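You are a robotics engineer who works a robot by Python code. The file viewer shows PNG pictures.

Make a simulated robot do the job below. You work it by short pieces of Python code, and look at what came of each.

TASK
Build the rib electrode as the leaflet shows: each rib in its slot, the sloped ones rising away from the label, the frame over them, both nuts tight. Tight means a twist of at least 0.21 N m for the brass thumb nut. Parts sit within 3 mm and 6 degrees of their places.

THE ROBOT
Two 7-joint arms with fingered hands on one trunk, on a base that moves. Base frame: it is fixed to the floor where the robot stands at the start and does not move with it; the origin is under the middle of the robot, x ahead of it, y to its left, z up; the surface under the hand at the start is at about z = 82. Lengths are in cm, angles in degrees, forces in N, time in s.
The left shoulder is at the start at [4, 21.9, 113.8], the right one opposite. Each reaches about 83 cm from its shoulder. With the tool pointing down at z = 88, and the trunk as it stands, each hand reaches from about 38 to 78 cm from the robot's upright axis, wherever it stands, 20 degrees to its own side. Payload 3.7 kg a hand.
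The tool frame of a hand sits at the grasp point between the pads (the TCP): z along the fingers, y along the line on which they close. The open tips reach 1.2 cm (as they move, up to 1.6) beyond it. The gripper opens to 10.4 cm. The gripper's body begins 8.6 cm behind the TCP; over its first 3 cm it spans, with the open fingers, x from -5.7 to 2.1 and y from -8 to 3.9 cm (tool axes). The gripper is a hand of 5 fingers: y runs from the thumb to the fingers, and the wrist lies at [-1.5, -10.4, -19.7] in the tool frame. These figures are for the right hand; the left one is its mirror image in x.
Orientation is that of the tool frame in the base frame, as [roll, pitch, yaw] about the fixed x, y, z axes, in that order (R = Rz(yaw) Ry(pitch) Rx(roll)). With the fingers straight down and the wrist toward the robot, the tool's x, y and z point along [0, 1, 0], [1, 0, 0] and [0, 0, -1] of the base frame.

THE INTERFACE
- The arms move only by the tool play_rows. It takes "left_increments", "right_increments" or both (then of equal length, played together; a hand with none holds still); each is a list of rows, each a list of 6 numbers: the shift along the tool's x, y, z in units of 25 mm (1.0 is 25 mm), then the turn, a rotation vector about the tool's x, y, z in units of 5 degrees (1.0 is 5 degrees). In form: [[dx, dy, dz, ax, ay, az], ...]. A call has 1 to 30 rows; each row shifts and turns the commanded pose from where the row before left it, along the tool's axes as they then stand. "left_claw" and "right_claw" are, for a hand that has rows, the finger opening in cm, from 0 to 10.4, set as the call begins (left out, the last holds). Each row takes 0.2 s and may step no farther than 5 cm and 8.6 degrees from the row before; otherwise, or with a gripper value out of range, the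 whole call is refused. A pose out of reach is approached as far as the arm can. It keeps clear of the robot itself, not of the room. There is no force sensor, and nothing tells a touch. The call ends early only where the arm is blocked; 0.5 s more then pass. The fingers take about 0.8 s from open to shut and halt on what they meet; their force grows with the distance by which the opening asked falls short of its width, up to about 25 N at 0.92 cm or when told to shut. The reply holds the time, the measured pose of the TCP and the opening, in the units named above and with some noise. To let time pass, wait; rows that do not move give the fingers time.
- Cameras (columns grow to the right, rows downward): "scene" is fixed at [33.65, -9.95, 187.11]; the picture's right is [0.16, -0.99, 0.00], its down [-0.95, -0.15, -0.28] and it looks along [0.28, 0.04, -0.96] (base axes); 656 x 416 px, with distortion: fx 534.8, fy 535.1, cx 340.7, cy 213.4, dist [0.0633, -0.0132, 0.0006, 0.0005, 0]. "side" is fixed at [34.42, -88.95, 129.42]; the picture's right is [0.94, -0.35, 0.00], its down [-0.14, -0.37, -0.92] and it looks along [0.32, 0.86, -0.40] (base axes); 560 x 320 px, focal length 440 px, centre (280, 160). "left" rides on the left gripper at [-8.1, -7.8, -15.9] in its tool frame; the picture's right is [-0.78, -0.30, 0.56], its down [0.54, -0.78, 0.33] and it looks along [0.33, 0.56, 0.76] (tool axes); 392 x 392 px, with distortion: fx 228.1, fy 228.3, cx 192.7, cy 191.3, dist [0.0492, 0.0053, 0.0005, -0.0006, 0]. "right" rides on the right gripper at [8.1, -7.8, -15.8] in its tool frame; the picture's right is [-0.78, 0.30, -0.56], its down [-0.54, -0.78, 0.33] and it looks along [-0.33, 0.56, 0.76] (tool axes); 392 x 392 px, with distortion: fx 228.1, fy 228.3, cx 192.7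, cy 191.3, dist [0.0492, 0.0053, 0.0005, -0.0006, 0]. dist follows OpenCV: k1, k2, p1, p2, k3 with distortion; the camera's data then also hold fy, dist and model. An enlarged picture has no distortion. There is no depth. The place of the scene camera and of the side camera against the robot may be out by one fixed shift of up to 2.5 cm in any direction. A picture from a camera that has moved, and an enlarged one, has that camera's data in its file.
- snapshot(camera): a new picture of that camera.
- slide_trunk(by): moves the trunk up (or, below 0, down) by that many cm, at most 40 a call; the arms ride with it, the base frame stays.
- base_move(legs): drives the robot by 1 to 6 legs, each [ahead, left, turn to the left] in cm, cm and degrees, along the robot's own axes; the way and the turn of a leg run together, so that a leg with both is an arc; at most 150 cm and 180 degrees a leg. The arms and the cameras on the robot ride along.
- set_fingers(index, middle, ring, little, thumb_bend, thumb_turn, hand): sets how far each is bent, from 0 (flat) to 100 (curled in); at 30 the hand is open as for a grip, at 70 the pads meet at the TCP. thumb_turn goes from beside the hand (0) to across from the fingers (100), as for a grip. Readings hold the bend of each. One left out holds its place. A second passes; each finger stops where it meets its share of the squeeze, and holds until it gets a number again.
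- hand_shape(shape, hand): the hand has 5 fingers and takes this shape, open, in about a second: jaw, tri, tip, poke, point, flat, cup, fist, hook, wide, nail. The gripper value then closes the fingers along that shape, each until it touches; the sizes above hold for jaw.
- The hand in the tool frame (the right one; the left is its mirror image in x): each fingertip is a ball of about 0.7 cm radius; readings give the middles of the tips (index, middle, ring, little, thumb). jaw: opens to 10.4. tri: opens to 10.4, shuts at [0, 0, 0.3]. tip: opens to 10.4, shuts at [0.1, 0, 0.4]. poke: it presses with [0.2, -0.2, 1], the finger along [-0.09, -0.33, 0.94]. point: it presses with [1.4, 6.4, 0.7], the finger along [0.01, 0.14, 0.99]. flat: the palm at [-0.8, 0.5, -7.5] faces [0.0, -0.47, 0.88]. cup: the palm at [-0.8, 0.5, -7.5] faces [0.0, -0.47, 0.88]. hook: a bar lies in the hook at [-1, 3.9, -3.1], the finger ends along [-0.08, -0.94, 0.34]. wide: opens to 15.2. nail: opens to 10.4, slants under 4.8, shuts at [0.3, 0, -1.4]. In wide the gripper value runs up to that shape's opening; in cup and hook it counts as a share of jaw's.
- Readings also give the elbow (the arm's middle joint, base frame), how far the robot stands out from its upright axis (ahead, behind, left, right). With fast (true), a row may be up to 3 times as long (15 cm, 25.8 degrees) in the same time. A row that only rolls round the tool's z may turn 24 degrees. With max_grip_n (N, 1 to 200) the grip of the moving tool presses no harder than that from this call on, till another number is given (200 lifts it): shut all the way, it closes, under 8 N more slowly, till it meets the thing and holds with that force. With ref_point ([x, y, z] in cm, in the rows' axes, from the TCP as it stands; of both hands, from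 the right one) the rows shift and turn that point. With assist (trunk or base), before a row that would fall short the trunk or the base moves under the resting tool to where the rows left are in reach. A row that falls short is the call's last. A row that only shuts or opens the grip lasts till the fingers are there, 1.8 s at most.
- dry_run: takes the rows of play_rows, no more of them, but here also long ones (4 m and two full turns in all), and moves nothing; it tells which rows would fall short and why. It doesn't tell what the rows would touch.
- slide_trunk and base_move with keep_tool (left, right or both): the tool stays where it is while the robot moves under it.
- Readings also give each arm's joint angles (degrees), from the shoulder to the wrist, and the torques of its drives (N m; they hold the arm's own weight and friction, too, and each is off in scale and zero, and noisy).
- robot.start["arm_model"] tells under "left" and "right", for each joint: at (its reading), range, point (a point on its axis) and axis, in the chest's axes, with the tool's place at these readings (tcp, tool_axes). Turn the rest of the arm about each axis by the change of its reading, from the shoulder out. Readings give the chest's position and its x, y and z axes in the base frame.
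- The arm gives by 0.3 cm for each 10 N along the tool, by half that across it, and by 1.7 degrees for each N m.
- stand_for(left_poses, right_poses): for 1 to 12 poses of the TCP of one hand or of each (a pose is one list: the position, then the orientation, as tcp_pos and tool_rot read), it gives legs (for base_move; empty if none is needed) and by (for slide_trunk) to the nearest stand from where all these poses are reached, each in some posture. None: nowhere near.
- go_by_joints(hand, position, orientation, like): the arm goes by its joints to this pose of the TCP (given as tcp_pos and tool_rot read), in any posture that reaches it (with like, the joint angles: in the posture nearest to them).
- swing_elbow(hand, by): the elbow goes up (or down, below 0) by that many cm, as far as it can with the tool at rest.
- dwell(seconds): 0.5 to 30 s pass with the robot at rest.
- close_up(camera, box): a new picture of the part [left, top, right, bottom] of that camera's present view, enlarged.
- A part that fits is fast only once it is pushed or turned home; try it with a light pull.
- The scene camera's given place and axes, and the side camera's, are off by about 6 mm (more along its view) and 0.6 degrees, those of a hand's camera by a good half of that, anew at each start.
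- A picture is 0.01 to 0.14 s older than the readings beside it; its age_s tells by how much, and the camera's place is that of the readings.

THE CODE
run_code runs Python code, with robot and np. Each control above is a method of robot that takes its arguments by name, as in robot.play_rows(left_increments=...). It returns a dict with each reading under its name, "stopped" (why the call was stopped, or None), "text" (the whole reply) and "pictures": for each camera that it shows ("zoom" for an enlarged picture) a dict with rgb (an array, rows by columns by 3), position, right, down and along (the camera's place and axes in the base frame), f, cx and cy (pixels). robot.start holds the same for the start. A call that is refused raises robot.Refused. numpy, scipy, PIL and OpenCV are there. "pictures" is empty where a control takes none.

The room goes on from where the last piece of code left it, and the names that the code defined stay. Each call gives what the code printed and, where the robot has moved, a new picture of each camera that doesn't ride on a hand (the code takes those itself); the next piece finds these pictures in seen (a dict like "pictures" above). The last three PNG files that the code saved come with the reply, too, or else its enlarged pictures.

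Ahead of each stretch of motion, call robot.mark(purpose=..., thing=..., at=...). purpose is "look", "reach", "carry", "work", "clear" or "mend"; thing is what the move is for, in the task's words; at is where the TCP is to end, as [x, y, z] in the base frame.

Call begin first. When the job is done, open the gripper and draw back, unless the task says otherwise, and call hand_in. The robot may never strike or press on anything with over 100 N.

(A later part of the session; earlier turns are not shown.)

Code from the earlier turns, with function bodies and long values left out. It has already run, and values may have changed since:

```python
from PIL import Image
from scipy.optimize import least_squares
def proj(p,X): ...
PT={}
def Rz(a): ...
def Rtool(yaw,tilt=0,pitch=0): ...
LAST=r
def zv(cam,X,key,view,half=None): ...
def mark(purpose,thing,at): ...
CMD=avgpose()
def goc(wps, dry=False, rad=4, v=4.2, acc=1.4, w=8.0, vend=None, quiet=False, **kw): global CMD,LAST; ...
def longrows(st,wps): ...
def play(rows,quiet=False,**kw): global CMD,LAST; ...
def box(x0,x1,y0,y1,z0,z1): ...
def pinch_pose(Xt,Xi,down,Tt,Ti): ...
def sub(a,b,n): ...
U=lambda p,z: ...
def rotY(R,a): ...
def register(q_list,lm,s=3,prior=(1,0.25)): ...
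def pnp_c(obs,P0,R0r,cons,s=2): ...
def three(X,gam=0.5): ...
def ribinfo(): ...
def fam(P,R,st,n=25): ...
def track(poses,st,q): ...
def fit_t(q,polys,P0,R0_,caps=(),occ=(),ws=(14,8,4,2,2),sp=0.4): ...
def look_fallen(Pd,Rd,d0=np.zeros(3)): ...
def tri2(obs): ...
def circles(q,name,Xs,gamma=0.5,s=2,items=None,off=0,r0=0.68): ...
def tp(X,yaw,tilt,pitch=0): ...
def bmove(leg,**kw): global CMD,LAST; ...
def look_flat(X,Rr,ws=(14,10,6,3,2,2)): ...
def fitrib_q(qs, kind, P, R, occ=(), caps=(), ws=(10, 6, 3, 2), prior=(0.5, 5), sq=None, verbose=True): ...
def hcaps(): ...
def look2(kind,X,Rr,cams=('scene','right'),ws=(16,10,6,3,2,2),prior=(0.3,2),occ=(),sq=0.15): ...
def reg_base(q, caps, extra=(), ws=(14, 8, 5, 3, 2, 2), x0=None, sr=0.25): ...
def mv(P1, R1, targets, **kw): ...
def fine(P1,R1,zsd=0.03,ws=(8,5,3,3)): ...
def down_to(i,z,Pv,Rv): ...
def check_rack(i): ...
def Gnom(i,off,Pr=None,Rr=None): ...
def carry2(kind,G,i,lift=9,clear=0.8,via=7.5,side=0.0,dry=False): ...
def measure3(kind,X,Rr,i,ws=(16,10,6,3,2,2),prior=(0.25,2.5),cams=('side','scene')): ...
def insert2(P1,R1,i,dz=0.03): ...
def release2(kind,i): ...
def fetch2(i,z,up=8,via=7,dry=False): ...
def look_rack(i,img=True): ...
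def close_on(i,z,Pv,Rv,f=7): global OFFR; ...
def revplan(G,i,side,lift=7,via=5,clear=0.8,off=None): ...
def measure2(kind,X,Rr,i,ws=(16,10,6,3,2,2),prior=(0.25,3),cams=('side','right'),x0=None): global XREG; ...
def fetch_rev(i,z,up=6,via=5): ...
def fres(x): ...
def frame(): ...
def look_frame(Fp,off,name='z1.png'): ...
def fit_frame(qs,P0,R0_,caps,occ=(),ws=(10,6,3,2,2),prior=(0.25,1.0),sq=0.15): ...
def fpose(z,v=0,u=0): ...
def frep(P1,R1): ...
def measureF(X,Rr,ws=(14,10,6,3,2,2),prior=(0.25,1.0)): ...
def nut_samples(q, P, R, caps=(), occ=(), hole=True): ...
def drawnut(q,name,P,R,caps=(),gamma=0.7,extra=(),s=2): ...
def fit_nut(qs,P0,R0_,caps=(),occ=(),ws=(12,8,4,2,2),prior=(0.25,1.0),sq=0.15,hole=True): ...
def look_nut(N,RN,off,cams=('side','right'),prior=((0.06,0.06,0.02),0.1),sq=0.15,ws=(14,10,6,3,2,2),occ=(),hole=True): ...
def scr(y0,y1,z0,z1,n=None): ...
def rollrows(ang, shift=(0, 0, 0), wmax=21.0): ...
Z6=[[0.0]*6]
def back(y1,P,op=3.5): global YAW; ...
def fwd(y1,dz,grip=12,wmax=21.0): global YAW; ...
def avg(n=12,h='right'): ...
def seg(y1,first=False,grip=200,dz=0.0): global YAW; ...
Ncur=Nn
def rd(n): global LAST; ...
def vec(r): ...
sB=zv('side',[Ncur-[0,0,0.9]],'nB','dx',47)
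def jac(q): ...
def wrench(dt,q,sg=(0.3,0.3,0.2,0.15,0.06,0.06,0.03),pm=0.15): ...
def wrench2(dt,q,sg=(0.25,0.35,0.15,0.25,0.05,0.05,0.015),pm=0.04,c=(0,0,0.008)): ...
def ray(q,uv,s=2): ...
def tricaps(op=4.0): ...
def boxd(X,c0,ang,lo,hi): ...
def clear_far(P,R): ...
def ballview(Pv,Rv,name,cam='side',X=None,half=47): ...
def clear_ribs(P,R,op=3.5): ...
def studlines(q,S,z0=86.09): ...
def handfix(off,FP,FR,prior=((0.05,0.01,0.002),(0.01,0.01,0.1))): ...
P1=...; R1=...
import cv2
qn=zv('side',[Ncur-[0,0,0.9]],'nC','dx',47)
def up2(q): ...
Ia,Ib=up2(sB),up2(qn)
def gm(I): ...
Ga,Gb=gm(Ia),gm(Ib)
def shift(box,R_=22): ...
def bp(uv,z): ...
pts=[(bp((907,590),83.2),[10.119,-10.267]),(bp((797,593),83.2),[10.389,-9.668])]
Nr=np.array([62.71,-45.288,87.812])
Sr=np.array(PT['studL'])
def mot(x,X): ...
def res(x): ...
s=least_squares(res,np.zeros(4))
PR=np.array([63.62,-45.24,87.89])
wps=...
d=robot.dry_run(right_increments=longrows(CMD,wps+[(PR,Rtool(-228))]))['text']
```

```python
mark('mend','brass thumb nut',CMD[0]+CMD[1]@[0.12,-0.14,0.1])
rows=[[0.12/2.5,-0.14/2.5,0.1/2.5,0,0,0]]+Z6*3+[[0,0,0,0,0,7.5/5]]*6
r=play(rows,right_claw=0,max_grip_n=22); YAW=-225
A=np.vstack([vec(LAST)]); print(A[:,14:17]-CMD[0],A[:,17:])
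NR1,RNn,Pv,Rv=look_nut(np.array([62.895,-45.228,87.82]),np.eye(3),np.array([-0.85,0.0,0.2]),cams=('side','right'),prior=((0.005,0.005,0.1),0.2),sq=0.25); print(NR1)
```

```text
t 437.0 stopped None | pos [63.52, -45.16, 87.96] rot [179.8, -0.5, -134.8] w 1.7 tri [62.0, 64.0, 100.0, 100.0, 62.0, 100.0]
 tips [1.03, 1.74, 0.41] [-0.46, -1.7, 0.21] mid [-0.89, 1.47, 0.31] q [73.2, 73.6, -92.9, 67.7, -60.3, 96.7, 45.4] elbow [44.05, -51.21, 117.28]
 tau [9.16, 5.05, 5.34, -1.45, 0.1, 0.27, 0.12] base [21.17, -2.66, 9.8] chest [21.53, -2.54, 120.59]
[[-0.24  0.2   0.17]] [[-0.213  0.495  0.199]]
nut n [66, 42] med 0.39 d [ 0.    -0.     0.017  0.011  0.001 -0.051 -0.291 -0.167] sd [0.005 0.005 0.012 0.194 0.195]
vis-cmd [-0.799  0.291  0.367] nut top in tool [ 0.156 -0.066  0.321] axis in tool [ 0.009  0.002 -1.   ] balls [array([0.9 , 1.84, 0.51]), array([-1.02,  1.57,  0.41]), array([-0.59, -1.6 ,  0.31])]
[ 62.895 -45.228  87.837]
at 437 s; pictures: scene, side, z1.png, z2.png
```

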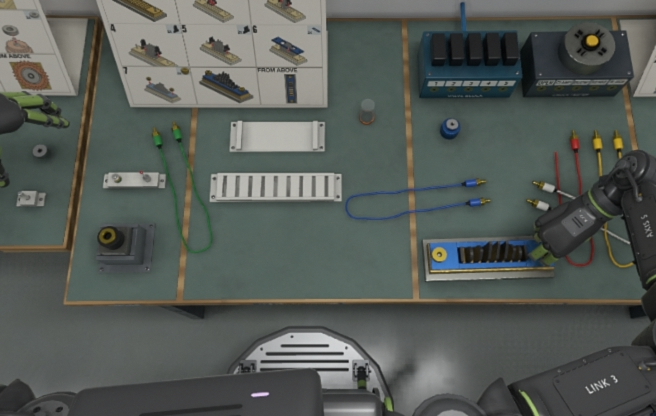

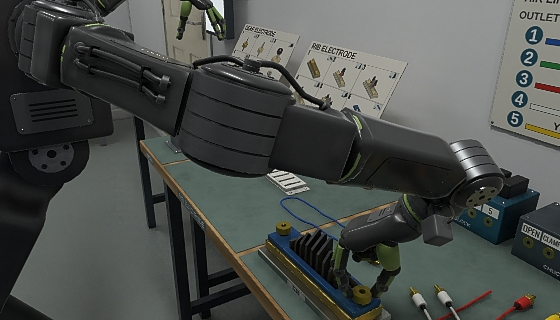

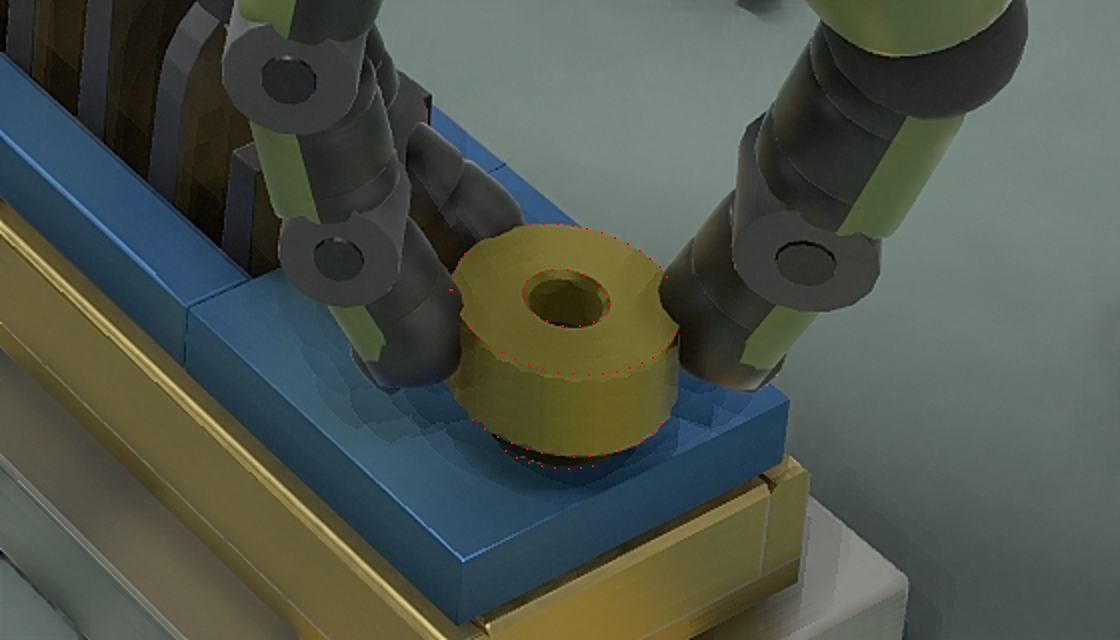

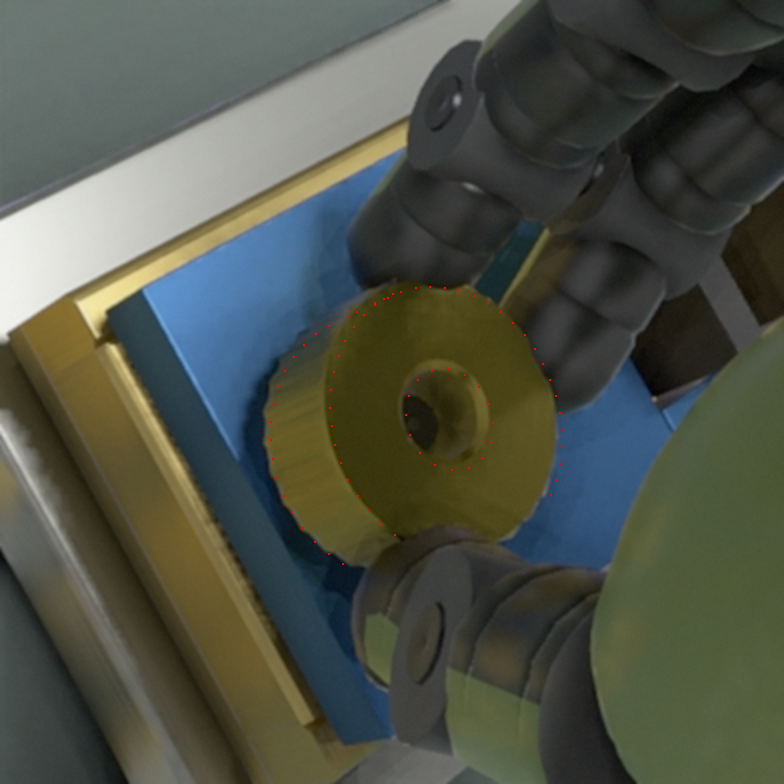

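```python
A=np.vstack([vec(LAST),rd(1)])
mark('clear','brass thumb nut',CMD[0])
r=play(Z6,right_claw=3.6)
B=np.vstack([vec(LAST),rd(1)])
print(A[:,:7]); print(B[:,:7]); print(A[:,14:]); print(B[:,14:])
dt=A[:,:7].mean(0)-B[:,:7].mean(0)
w=wrench(dt,A[:,7:14].mean(0)); w=wrench2(dt,A[:,7:14].mean(0),c=(0.002,-0.0005,0.008))
NR2,RNn,Pv,Rv=look_nut(np.array([62.895,-45.228,87.82]),np.eye(3),np.array([-0.85,0.1,0.25]),cams=('side','right'),prior=((0.005,0.005,0.1),0.2),sq=0.25); print(NR2)
```

```text
t 438.8 stopped None | pos [63.32, -45.53, 87.92] rot [-180.0, -0.4, -135.2] w 3.66 tri [56.0, 56.0, 96.0, 96.0, 56.0, 100.0]
 tips [0.9, 2.41, 0.44] [-0.02, -2.64, 0.34] mid [-0.99, 2.49, 0.4] q [73.2, 74.0, -92.9, 67.9, -60.4, 96.5, 45.5] elbow [44.07, -51.1, 117.56]
 tau [9.15, 3.13, 5.09, -0.47, 0.49, 0.43, -0.03] base [21.17, -2.68, 9.8] chest [21.33, -2.7, 120.56]
[[ 9.16  5.05  5.34 -1.45  0.1   0.27  0.12]
 [ 8.83  6.06  4.56 -1.86 -0.25  0.76  0.23]]
[[ 9.15  3.13  5.09 -0.47  0.49  0.43 -0.03]
 [ 9.12  3.12  5.08 -0.79  0.5   0.43 -0.03]]
[[ 63.52  -45.16   87.96   -0.213   0.495   0.199]
 [ 63.53  -45.16   87.97   -0.212   0.212   0.1  ]]
[[ 63.32  -45.53   87.92   -0.282   0.283  -0.2  ]
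 [ 63.33  -45.51   87.92   -0.282   0.283  -0.2  ]]
wrench (tool) [ 3.173 -1.917 -1.087  0.056 -0.148  0.247] sd [0.454 0.584 0.542 0.127 0.095 0.055] res [-0.147  0.428  0.091  0.119  0.004 -0.02  -0.003]
wrench (tool) [ 2.478 -2.18  -0.972 -0.004 -0.022  0.177] sd [0.255 0.325 0.42  0.04  0.038 0.03 ] res [-0.2    0.753  0.055  0.033  0.027 -0.011 -0.004]
nut n [97, 81] med 0.33 d [ 0.    -0.     0.014 -0.013 -0.003 -0.03  -0.091 -0.029] sd [0.005 0.005 0.011 0.188 0.191]
vis-cmd [-0.82   0.191  0.279] nut top in tool [ 0.071 -0.011  0.235] axis in tool [ 0.007  0.002 -1.   ] balls [array([0.86, 2.45, 0.63]), array([-1.03,  2.53,  0.59]), array([-0.06, -2.6 ,  0.53])]
[ 62.895 -45.228  87.834]
at 439 s; pictures: scene, side, z1.png, z2.png
```

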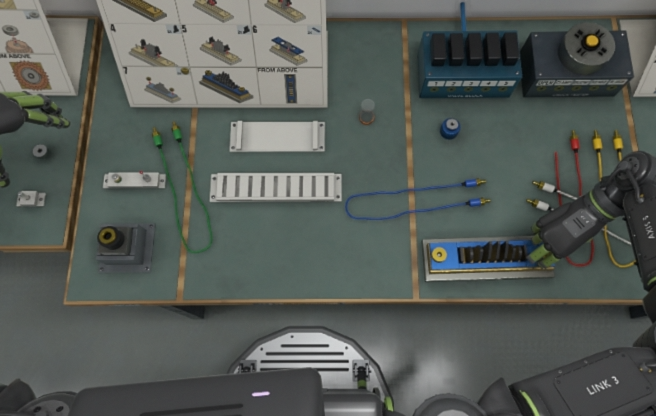

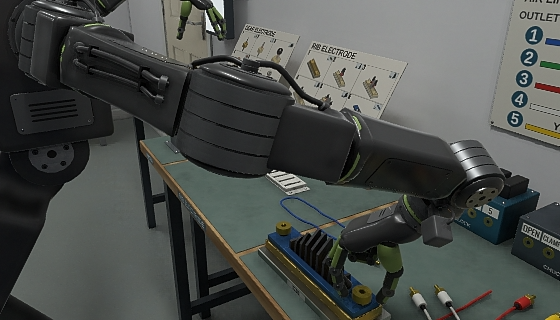

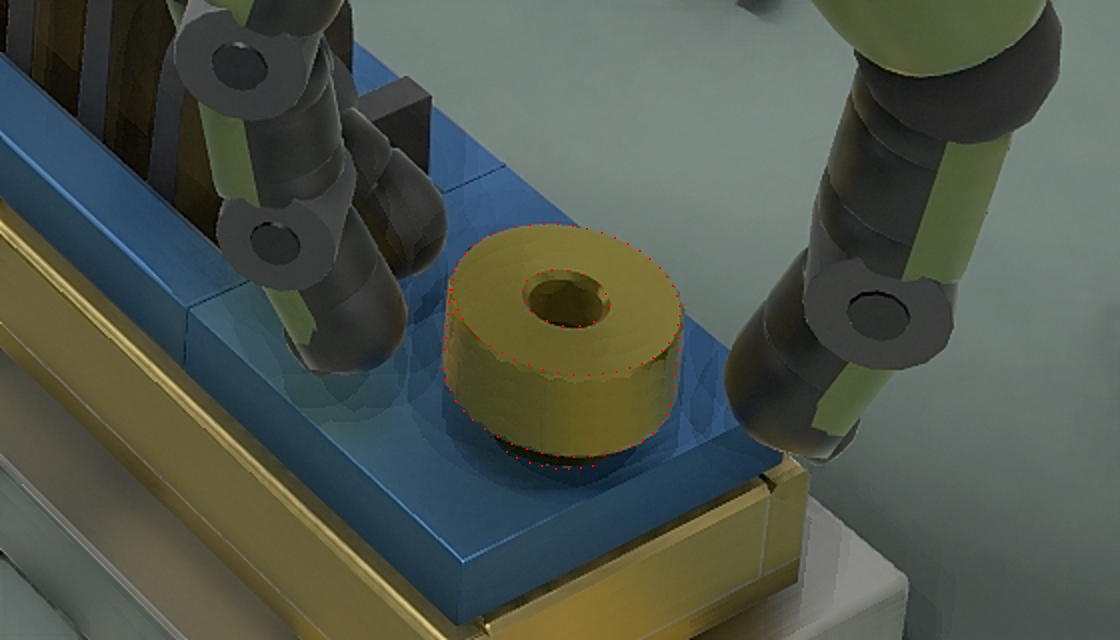

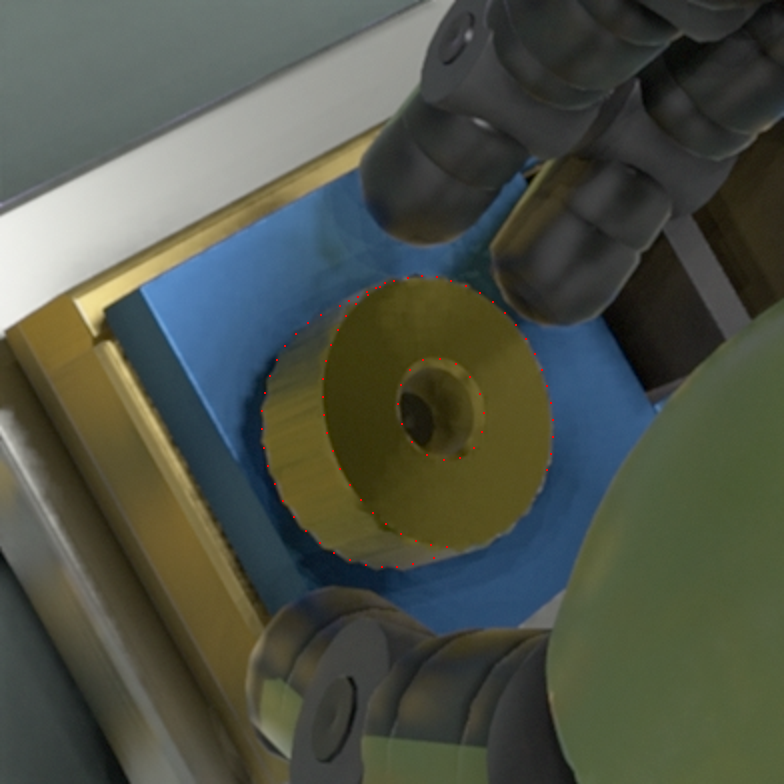

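```python
P=CMD[0]+Rtool(-190)@[0.2,0,0.03]
mark('mend','brass thumb nut',P)
r=play(rollrows(-40,P-CMD[0])); YAW=-185
r=seg(-223,True,grip=22)
A=np.vstack([vec(LAST)])
NR3,RNn,Pv,Rv=look_nut(np.array([62.895,-45.228,87.82]),np.eye(3),np.array([-0.85,0.0,0.2]),cams=('side','right'),prior=((0.005,0.005,0.1),0.2),sq=0.3,ws=(20,14,10,6,3,2,2)); print(NR3)
dt=A[:,:7].mean(0)-B[:,:7].mean(0)
w=wrench(dt,A[:,7:14].mean(0)); w=wrench2(dt,A[:,7:14].mean(0),c=(-0.002,0,0.008))
```

```text
t 440.8 stopped None | pos [63.37, -45.56, 87.91] rot [179.7, -0.3, -94.8] w 3.63 tri [56.0, 56.0, 95.0, 96.0, 56.0, 100.0]
 tips [0.9, 2.41, 0.44] [-0.02, -2.64, 0.34] mid [-0.99, 2.49, 0.4] q [79.3, 68.8, -99.5, 73.4, -76.5, 105.6, 19.0] elbow [46.42, -49.83, 117.38]
 tau [10.01, 1.19, 5.21, -1.07, 0.29, 0.51, 0.0] base [21.17, -2.67, 9.8] chest [21.36, -2.58, 120.28]
yaw -223 t 442.9 tau [12.16, -0.65, 8.17, -0.07, 1.72, -1.48, -0.34] rot err [-0.8    0.609  0.001] pos err [-0.805 -0.393  0.09 ] w 1.72 [0.91, 1.0, 0.29] [-0.78, 1.99, 0.42] [0.76, -1.05, 0.11]
nut n [38, 18] med 0.33 d [ 0.     0.     0.019  0.004 -0.002  0.276  0.138 -0.024] sd [0.005 0.005 0.014 0.195 0.198]
vis-cmd [-1.126 -0.138  0.224] nut top in tool [-0.546  0.102  0.136] axis in tool [ 0.018  0.001 -1.   ] balls [array([1.49, 0.93, 0.57]), array([-0.2 ,  1.92,  0.7 ]), array([ 1.34, -1.12,  0.39])]
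[ 62.895 -45.228  87.839]
wrench (tool) [-9.677 -3.113 -0.22  -0.037 -0.024  0.105] sd [0.445 0.591 0.545 0.128 0.093 0.054] res [-0.099 -0.044  0.039 -0.046  0.005  0.004 -0.002]
wrench (tool) [-9.477 -2.829 -0.238 -0.001  0.002  0.122] sd [0.355 0.417 0.614 0.04  0.039 0.038] res [-0.074 -0.12   0.054 -0.057 -0.003  0.013  0.   ]
at 443 s; pictures: scene, side, z1.png, z2.png
```

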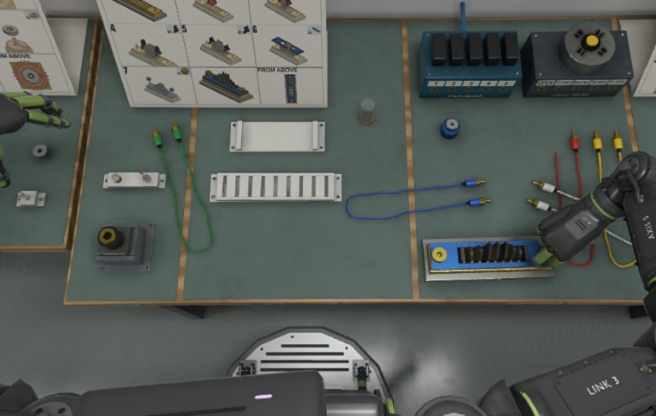

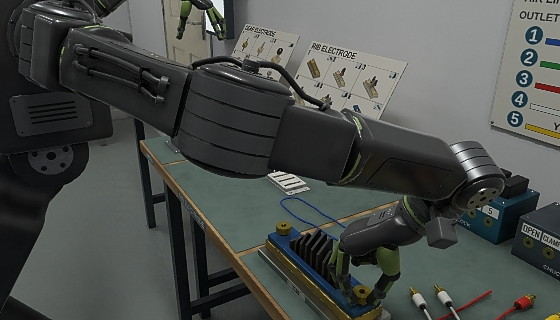

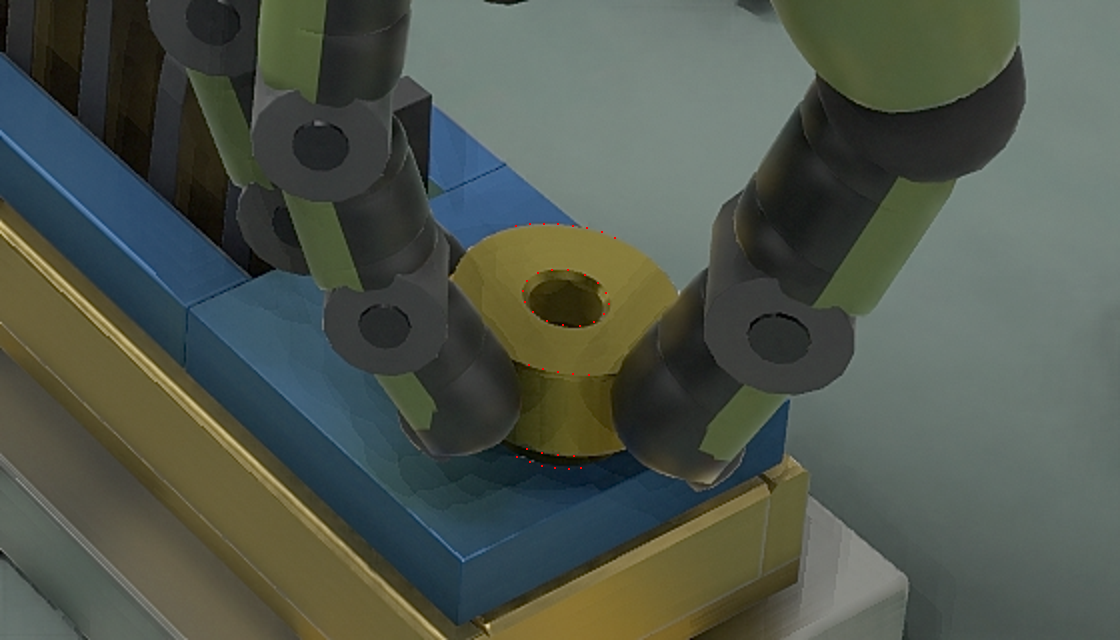

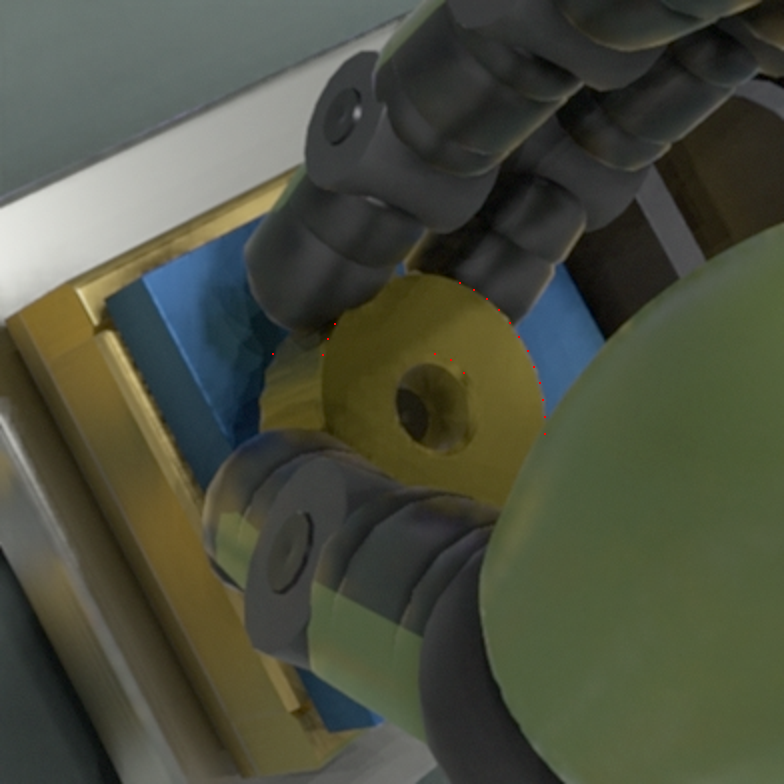

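```python
mark('clear','brass thumb nut',CMD[0])
r=play(Z6,right_claw=3.7)
NR4,RNn,Pv,Rv=look_nut(np.array([62.895,-45.228,87.82]),np.eye(3),np.array([-0.82,0.15,0.25]),cams=('side','right'),prior=((0.005,0.005,0.1),0.2),sq=0.3,ws=(20,14,10,6,3,2,2)); print(NR4)
```

```text
t 444.2 stopped None | pos [63.42, -45.44, 87.91] rot [-179.7, -0.4, -133.0] w 3.85 tri [55.0, 55.0, 96.0, 98.0, 55.0, 100.0]
 tips [0.88, 2.64, 0.4] [-0.07, -2.66, 0.32] mid [-0.77, 2.61, 0.38] q [75.3, 73.8, -95.2, 68.2, -60.8, 97.0, 44.1] elbow [44.11, -51.36, 117.31]
 tau [9.42, 2.07, 5.1, -1.23, 0.45, 0.5, -0.08] base [21.18, -2.67, 9.8] chest [21.36, -2.78, 120.29]
nut n [100, 81] med 0.31 d [ 0.    -0.     0.016 -0.013 -0.01  -0.025 -0.096 -0.02 ] sd [0.005 0.005 0.011 0.188 0.189]
vis-cmd [-0.795  0.246  0.27 ] nut top in tool [-0.039  0.083  0.194] axis in tool [ 0.008 -0.005 -1.   ] balls [array([0.95, 2.59, 0.63]), array([-0.7 ,  2.56,  0.61]), array([-0.  , -2.71,  0.55])]
[ 62.895 -45.228  87.836]
at 444 s; pictures: scene, side, z1.png, z2.png
```

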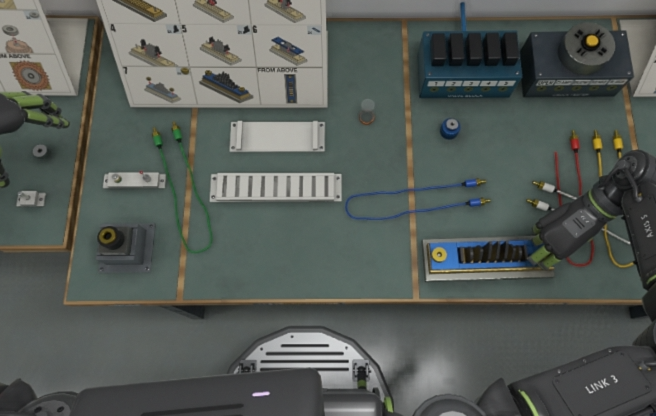

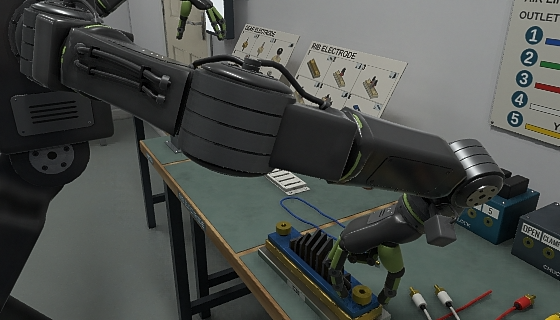

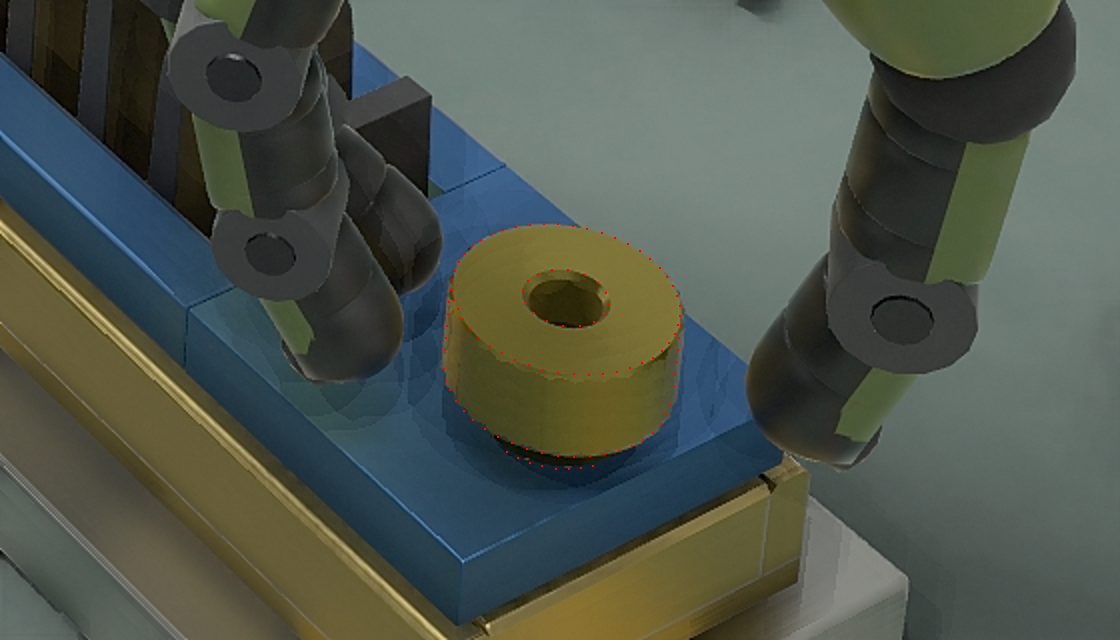

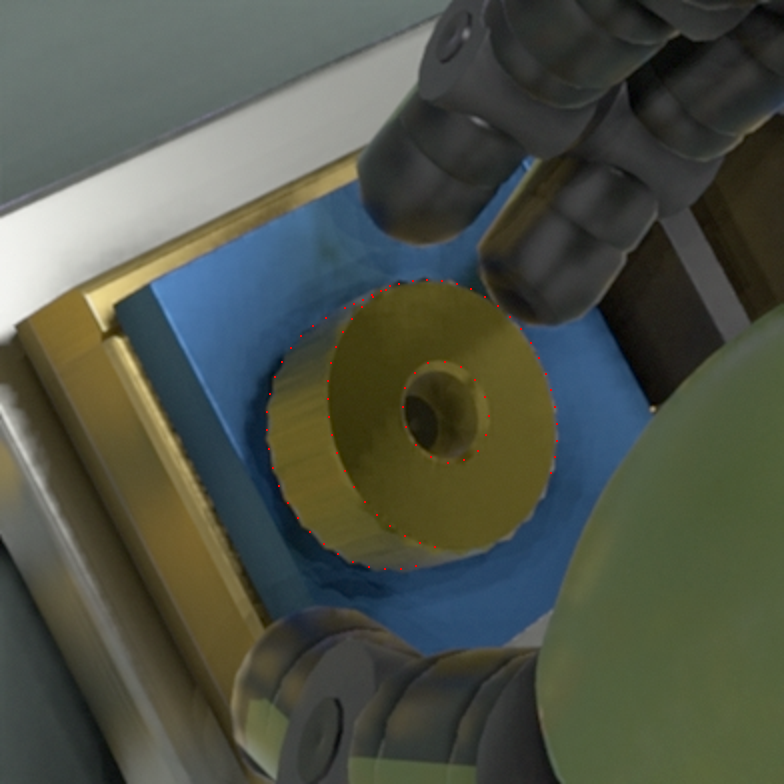

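```python
up=CMD[0]+[0,0,6]; PE=np.array([56,-54,103.0])
w2=[(up+[-1,-1.5,4],Rtool(-225)),(PE,Rtool(-250))]
d=robot.dry_run(right_increments=longrows(CMD,[(up,CMD[1])]+w2))['text']; print(d[:200])
if not d.startswith('every row'):
    w2[-1]=(PE,Rtool(-275)); d=robot.dry_run(right_increments=longrows(CMD,[(up,CMD[1])]+w2))['text']; print(d[:200])
if d.startswith('every row'):
    mark('clear','brass thumb nut',PE)
    r=goc([(up,CMD[1])],v=3,acc=0.8,vend=6,quiet=True)
    r=goc(w2,right_claw=10.4,max_grip_n=200)
    P1,R1=measureF(P1,R1)
    for nm,N in (('left',np.array([58.75,-25.09,87.81])),('right',np.array([62.88,-45.23,87.83]))):
        qs=[zv('side',[N-[0,0,0.9]],'n_side','dx',47),zv('scene',[N-[0,0,0.9]],'n_scene','dx',55)]
        Nf,Rf_,_=fit_nut(qs,N,np.eye(3),ws=(10,6,3,2,2),prior=(0.2,1.0)); print(nm,Nf,'in frame',R1.T@(Nf-P1))
```

```text
every row is in reach
right fingertips at the last pose, as now bent (base frame): [[53.9, -51.8, 102.9], [55.5, -51.2, 102.9], [58.2, -53.7, 109.0], [59.3, -53.4, 109.7], [56.6, -56.5, 103.0]]
4 rows; cam-cmd [-0.456  0.023  0.262] read-cmd [-0.355 -0.183  0.14 ] [-0.497  0.053  0.001]
t 447.3 stopped None | pos [55.62, -53.86, 103.33] rot [-179.6, -0.2, -159.9] w 9.95 tri [32.0, 30.0, 95.0, 96.0, 32.0, 97.0]
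 tips [0.95, 5.8, 0.39] [-0.07, -5.97, 0.15] mid [-0.86, 5.94, 0.44] q [89.1, 97.0, -82.8, 75.4, -58.0, 113.6, 67.2] elbow [32.26, -55.21, 119.89]
 tau [3.54, -1.04, 5.42, -0.71, 0.53, 0.13, -0.07] base [21.17, -2.67, 9.8] chest [21.33, -2.61, 119.86]
7 rows; cam-cmd [-0.625  0.119  0.473] read-cmd [-0.38  0.14  0.33] [-0.444  0.051  0.101]
fit n [822, 1058] med 0.26 inl 0.91 d [ 0.001 -0.001 -0.007 -0.004 -0.035  0.003  0.     0.     0.   ] sd [0.01  0.015 0.019 0.128 0.296 0.073]
frame (v,u,z) [ 0.124  0.053 85.093] rot [-0.053 -0.21   0.382] | holes vs studs [ 0.055  0.071 -2.118] [ 0.192  0.035 -2.094]
nut n [104, 98] med 0.46 d [-0.002  0.007 -0.001 -0.021  0.128  0.     0.     0.   ] sd [0.011 0.01  0.013 0.613 0.694]
left [ 58.748 -25.083  87.809] in frame [-0.053 10.248  2.725]
nut n [101, 96] med 0.48 d [0.004 0.    0.005 0.219 0.128 0.    0.    0.   ] sd [0.01  0.01  0.012 0.523 0.581]
right [ 62.884 -45.23   87.835] in frame [ -0.018 -10.319   2.733]
at 447 s; pictures: scene, side, z1.png, z2.png
```

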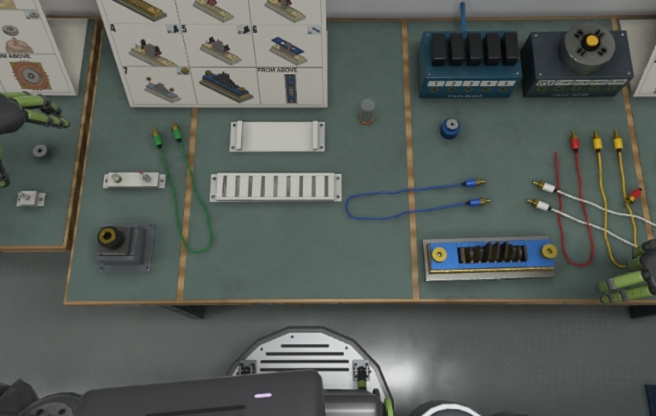

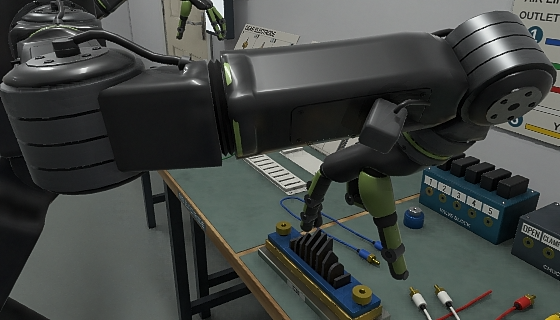

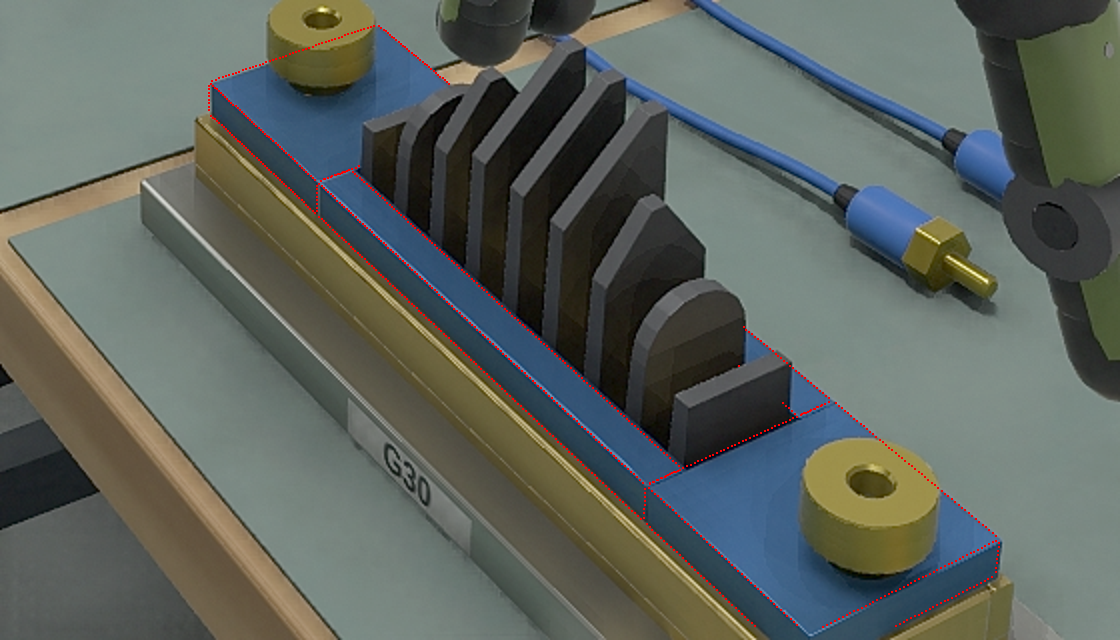

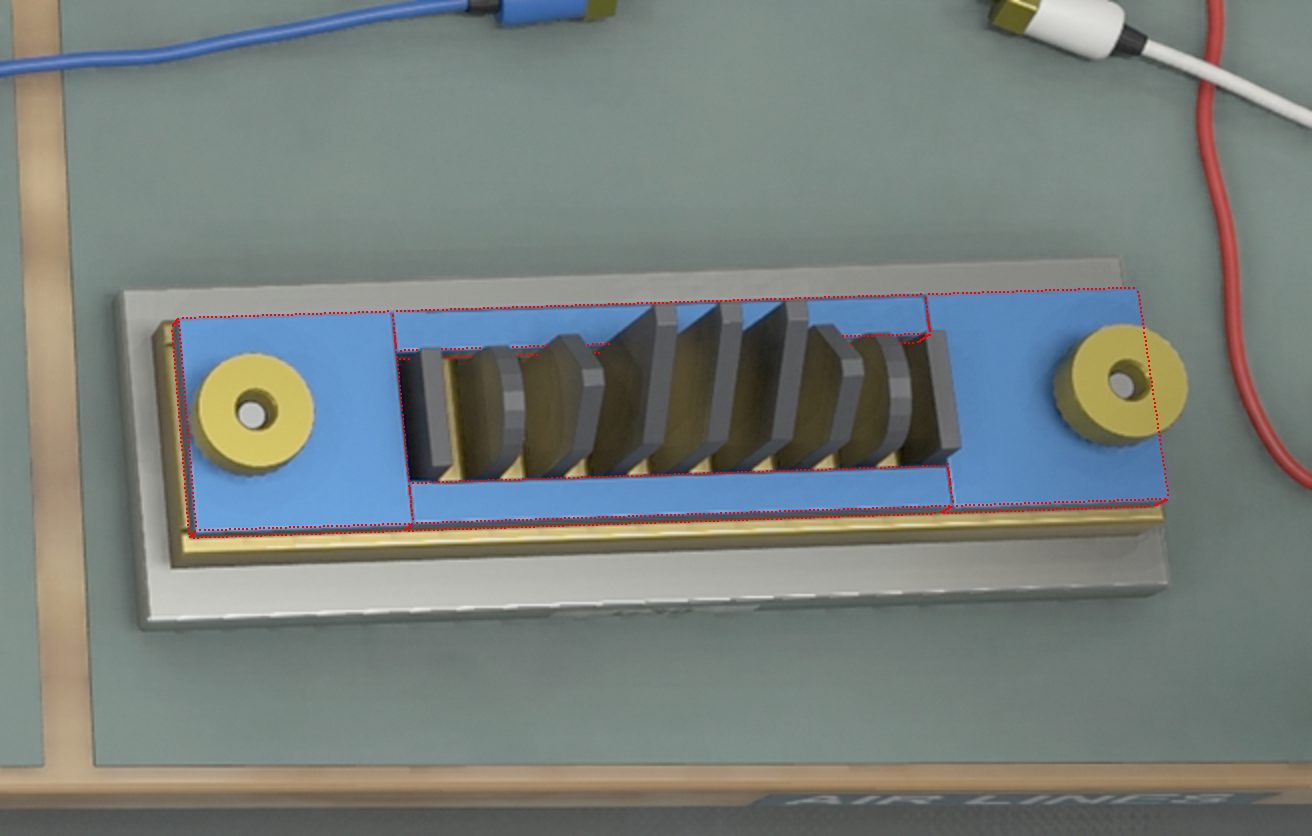

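Request:
hand_in()

```text
Handed in.
```

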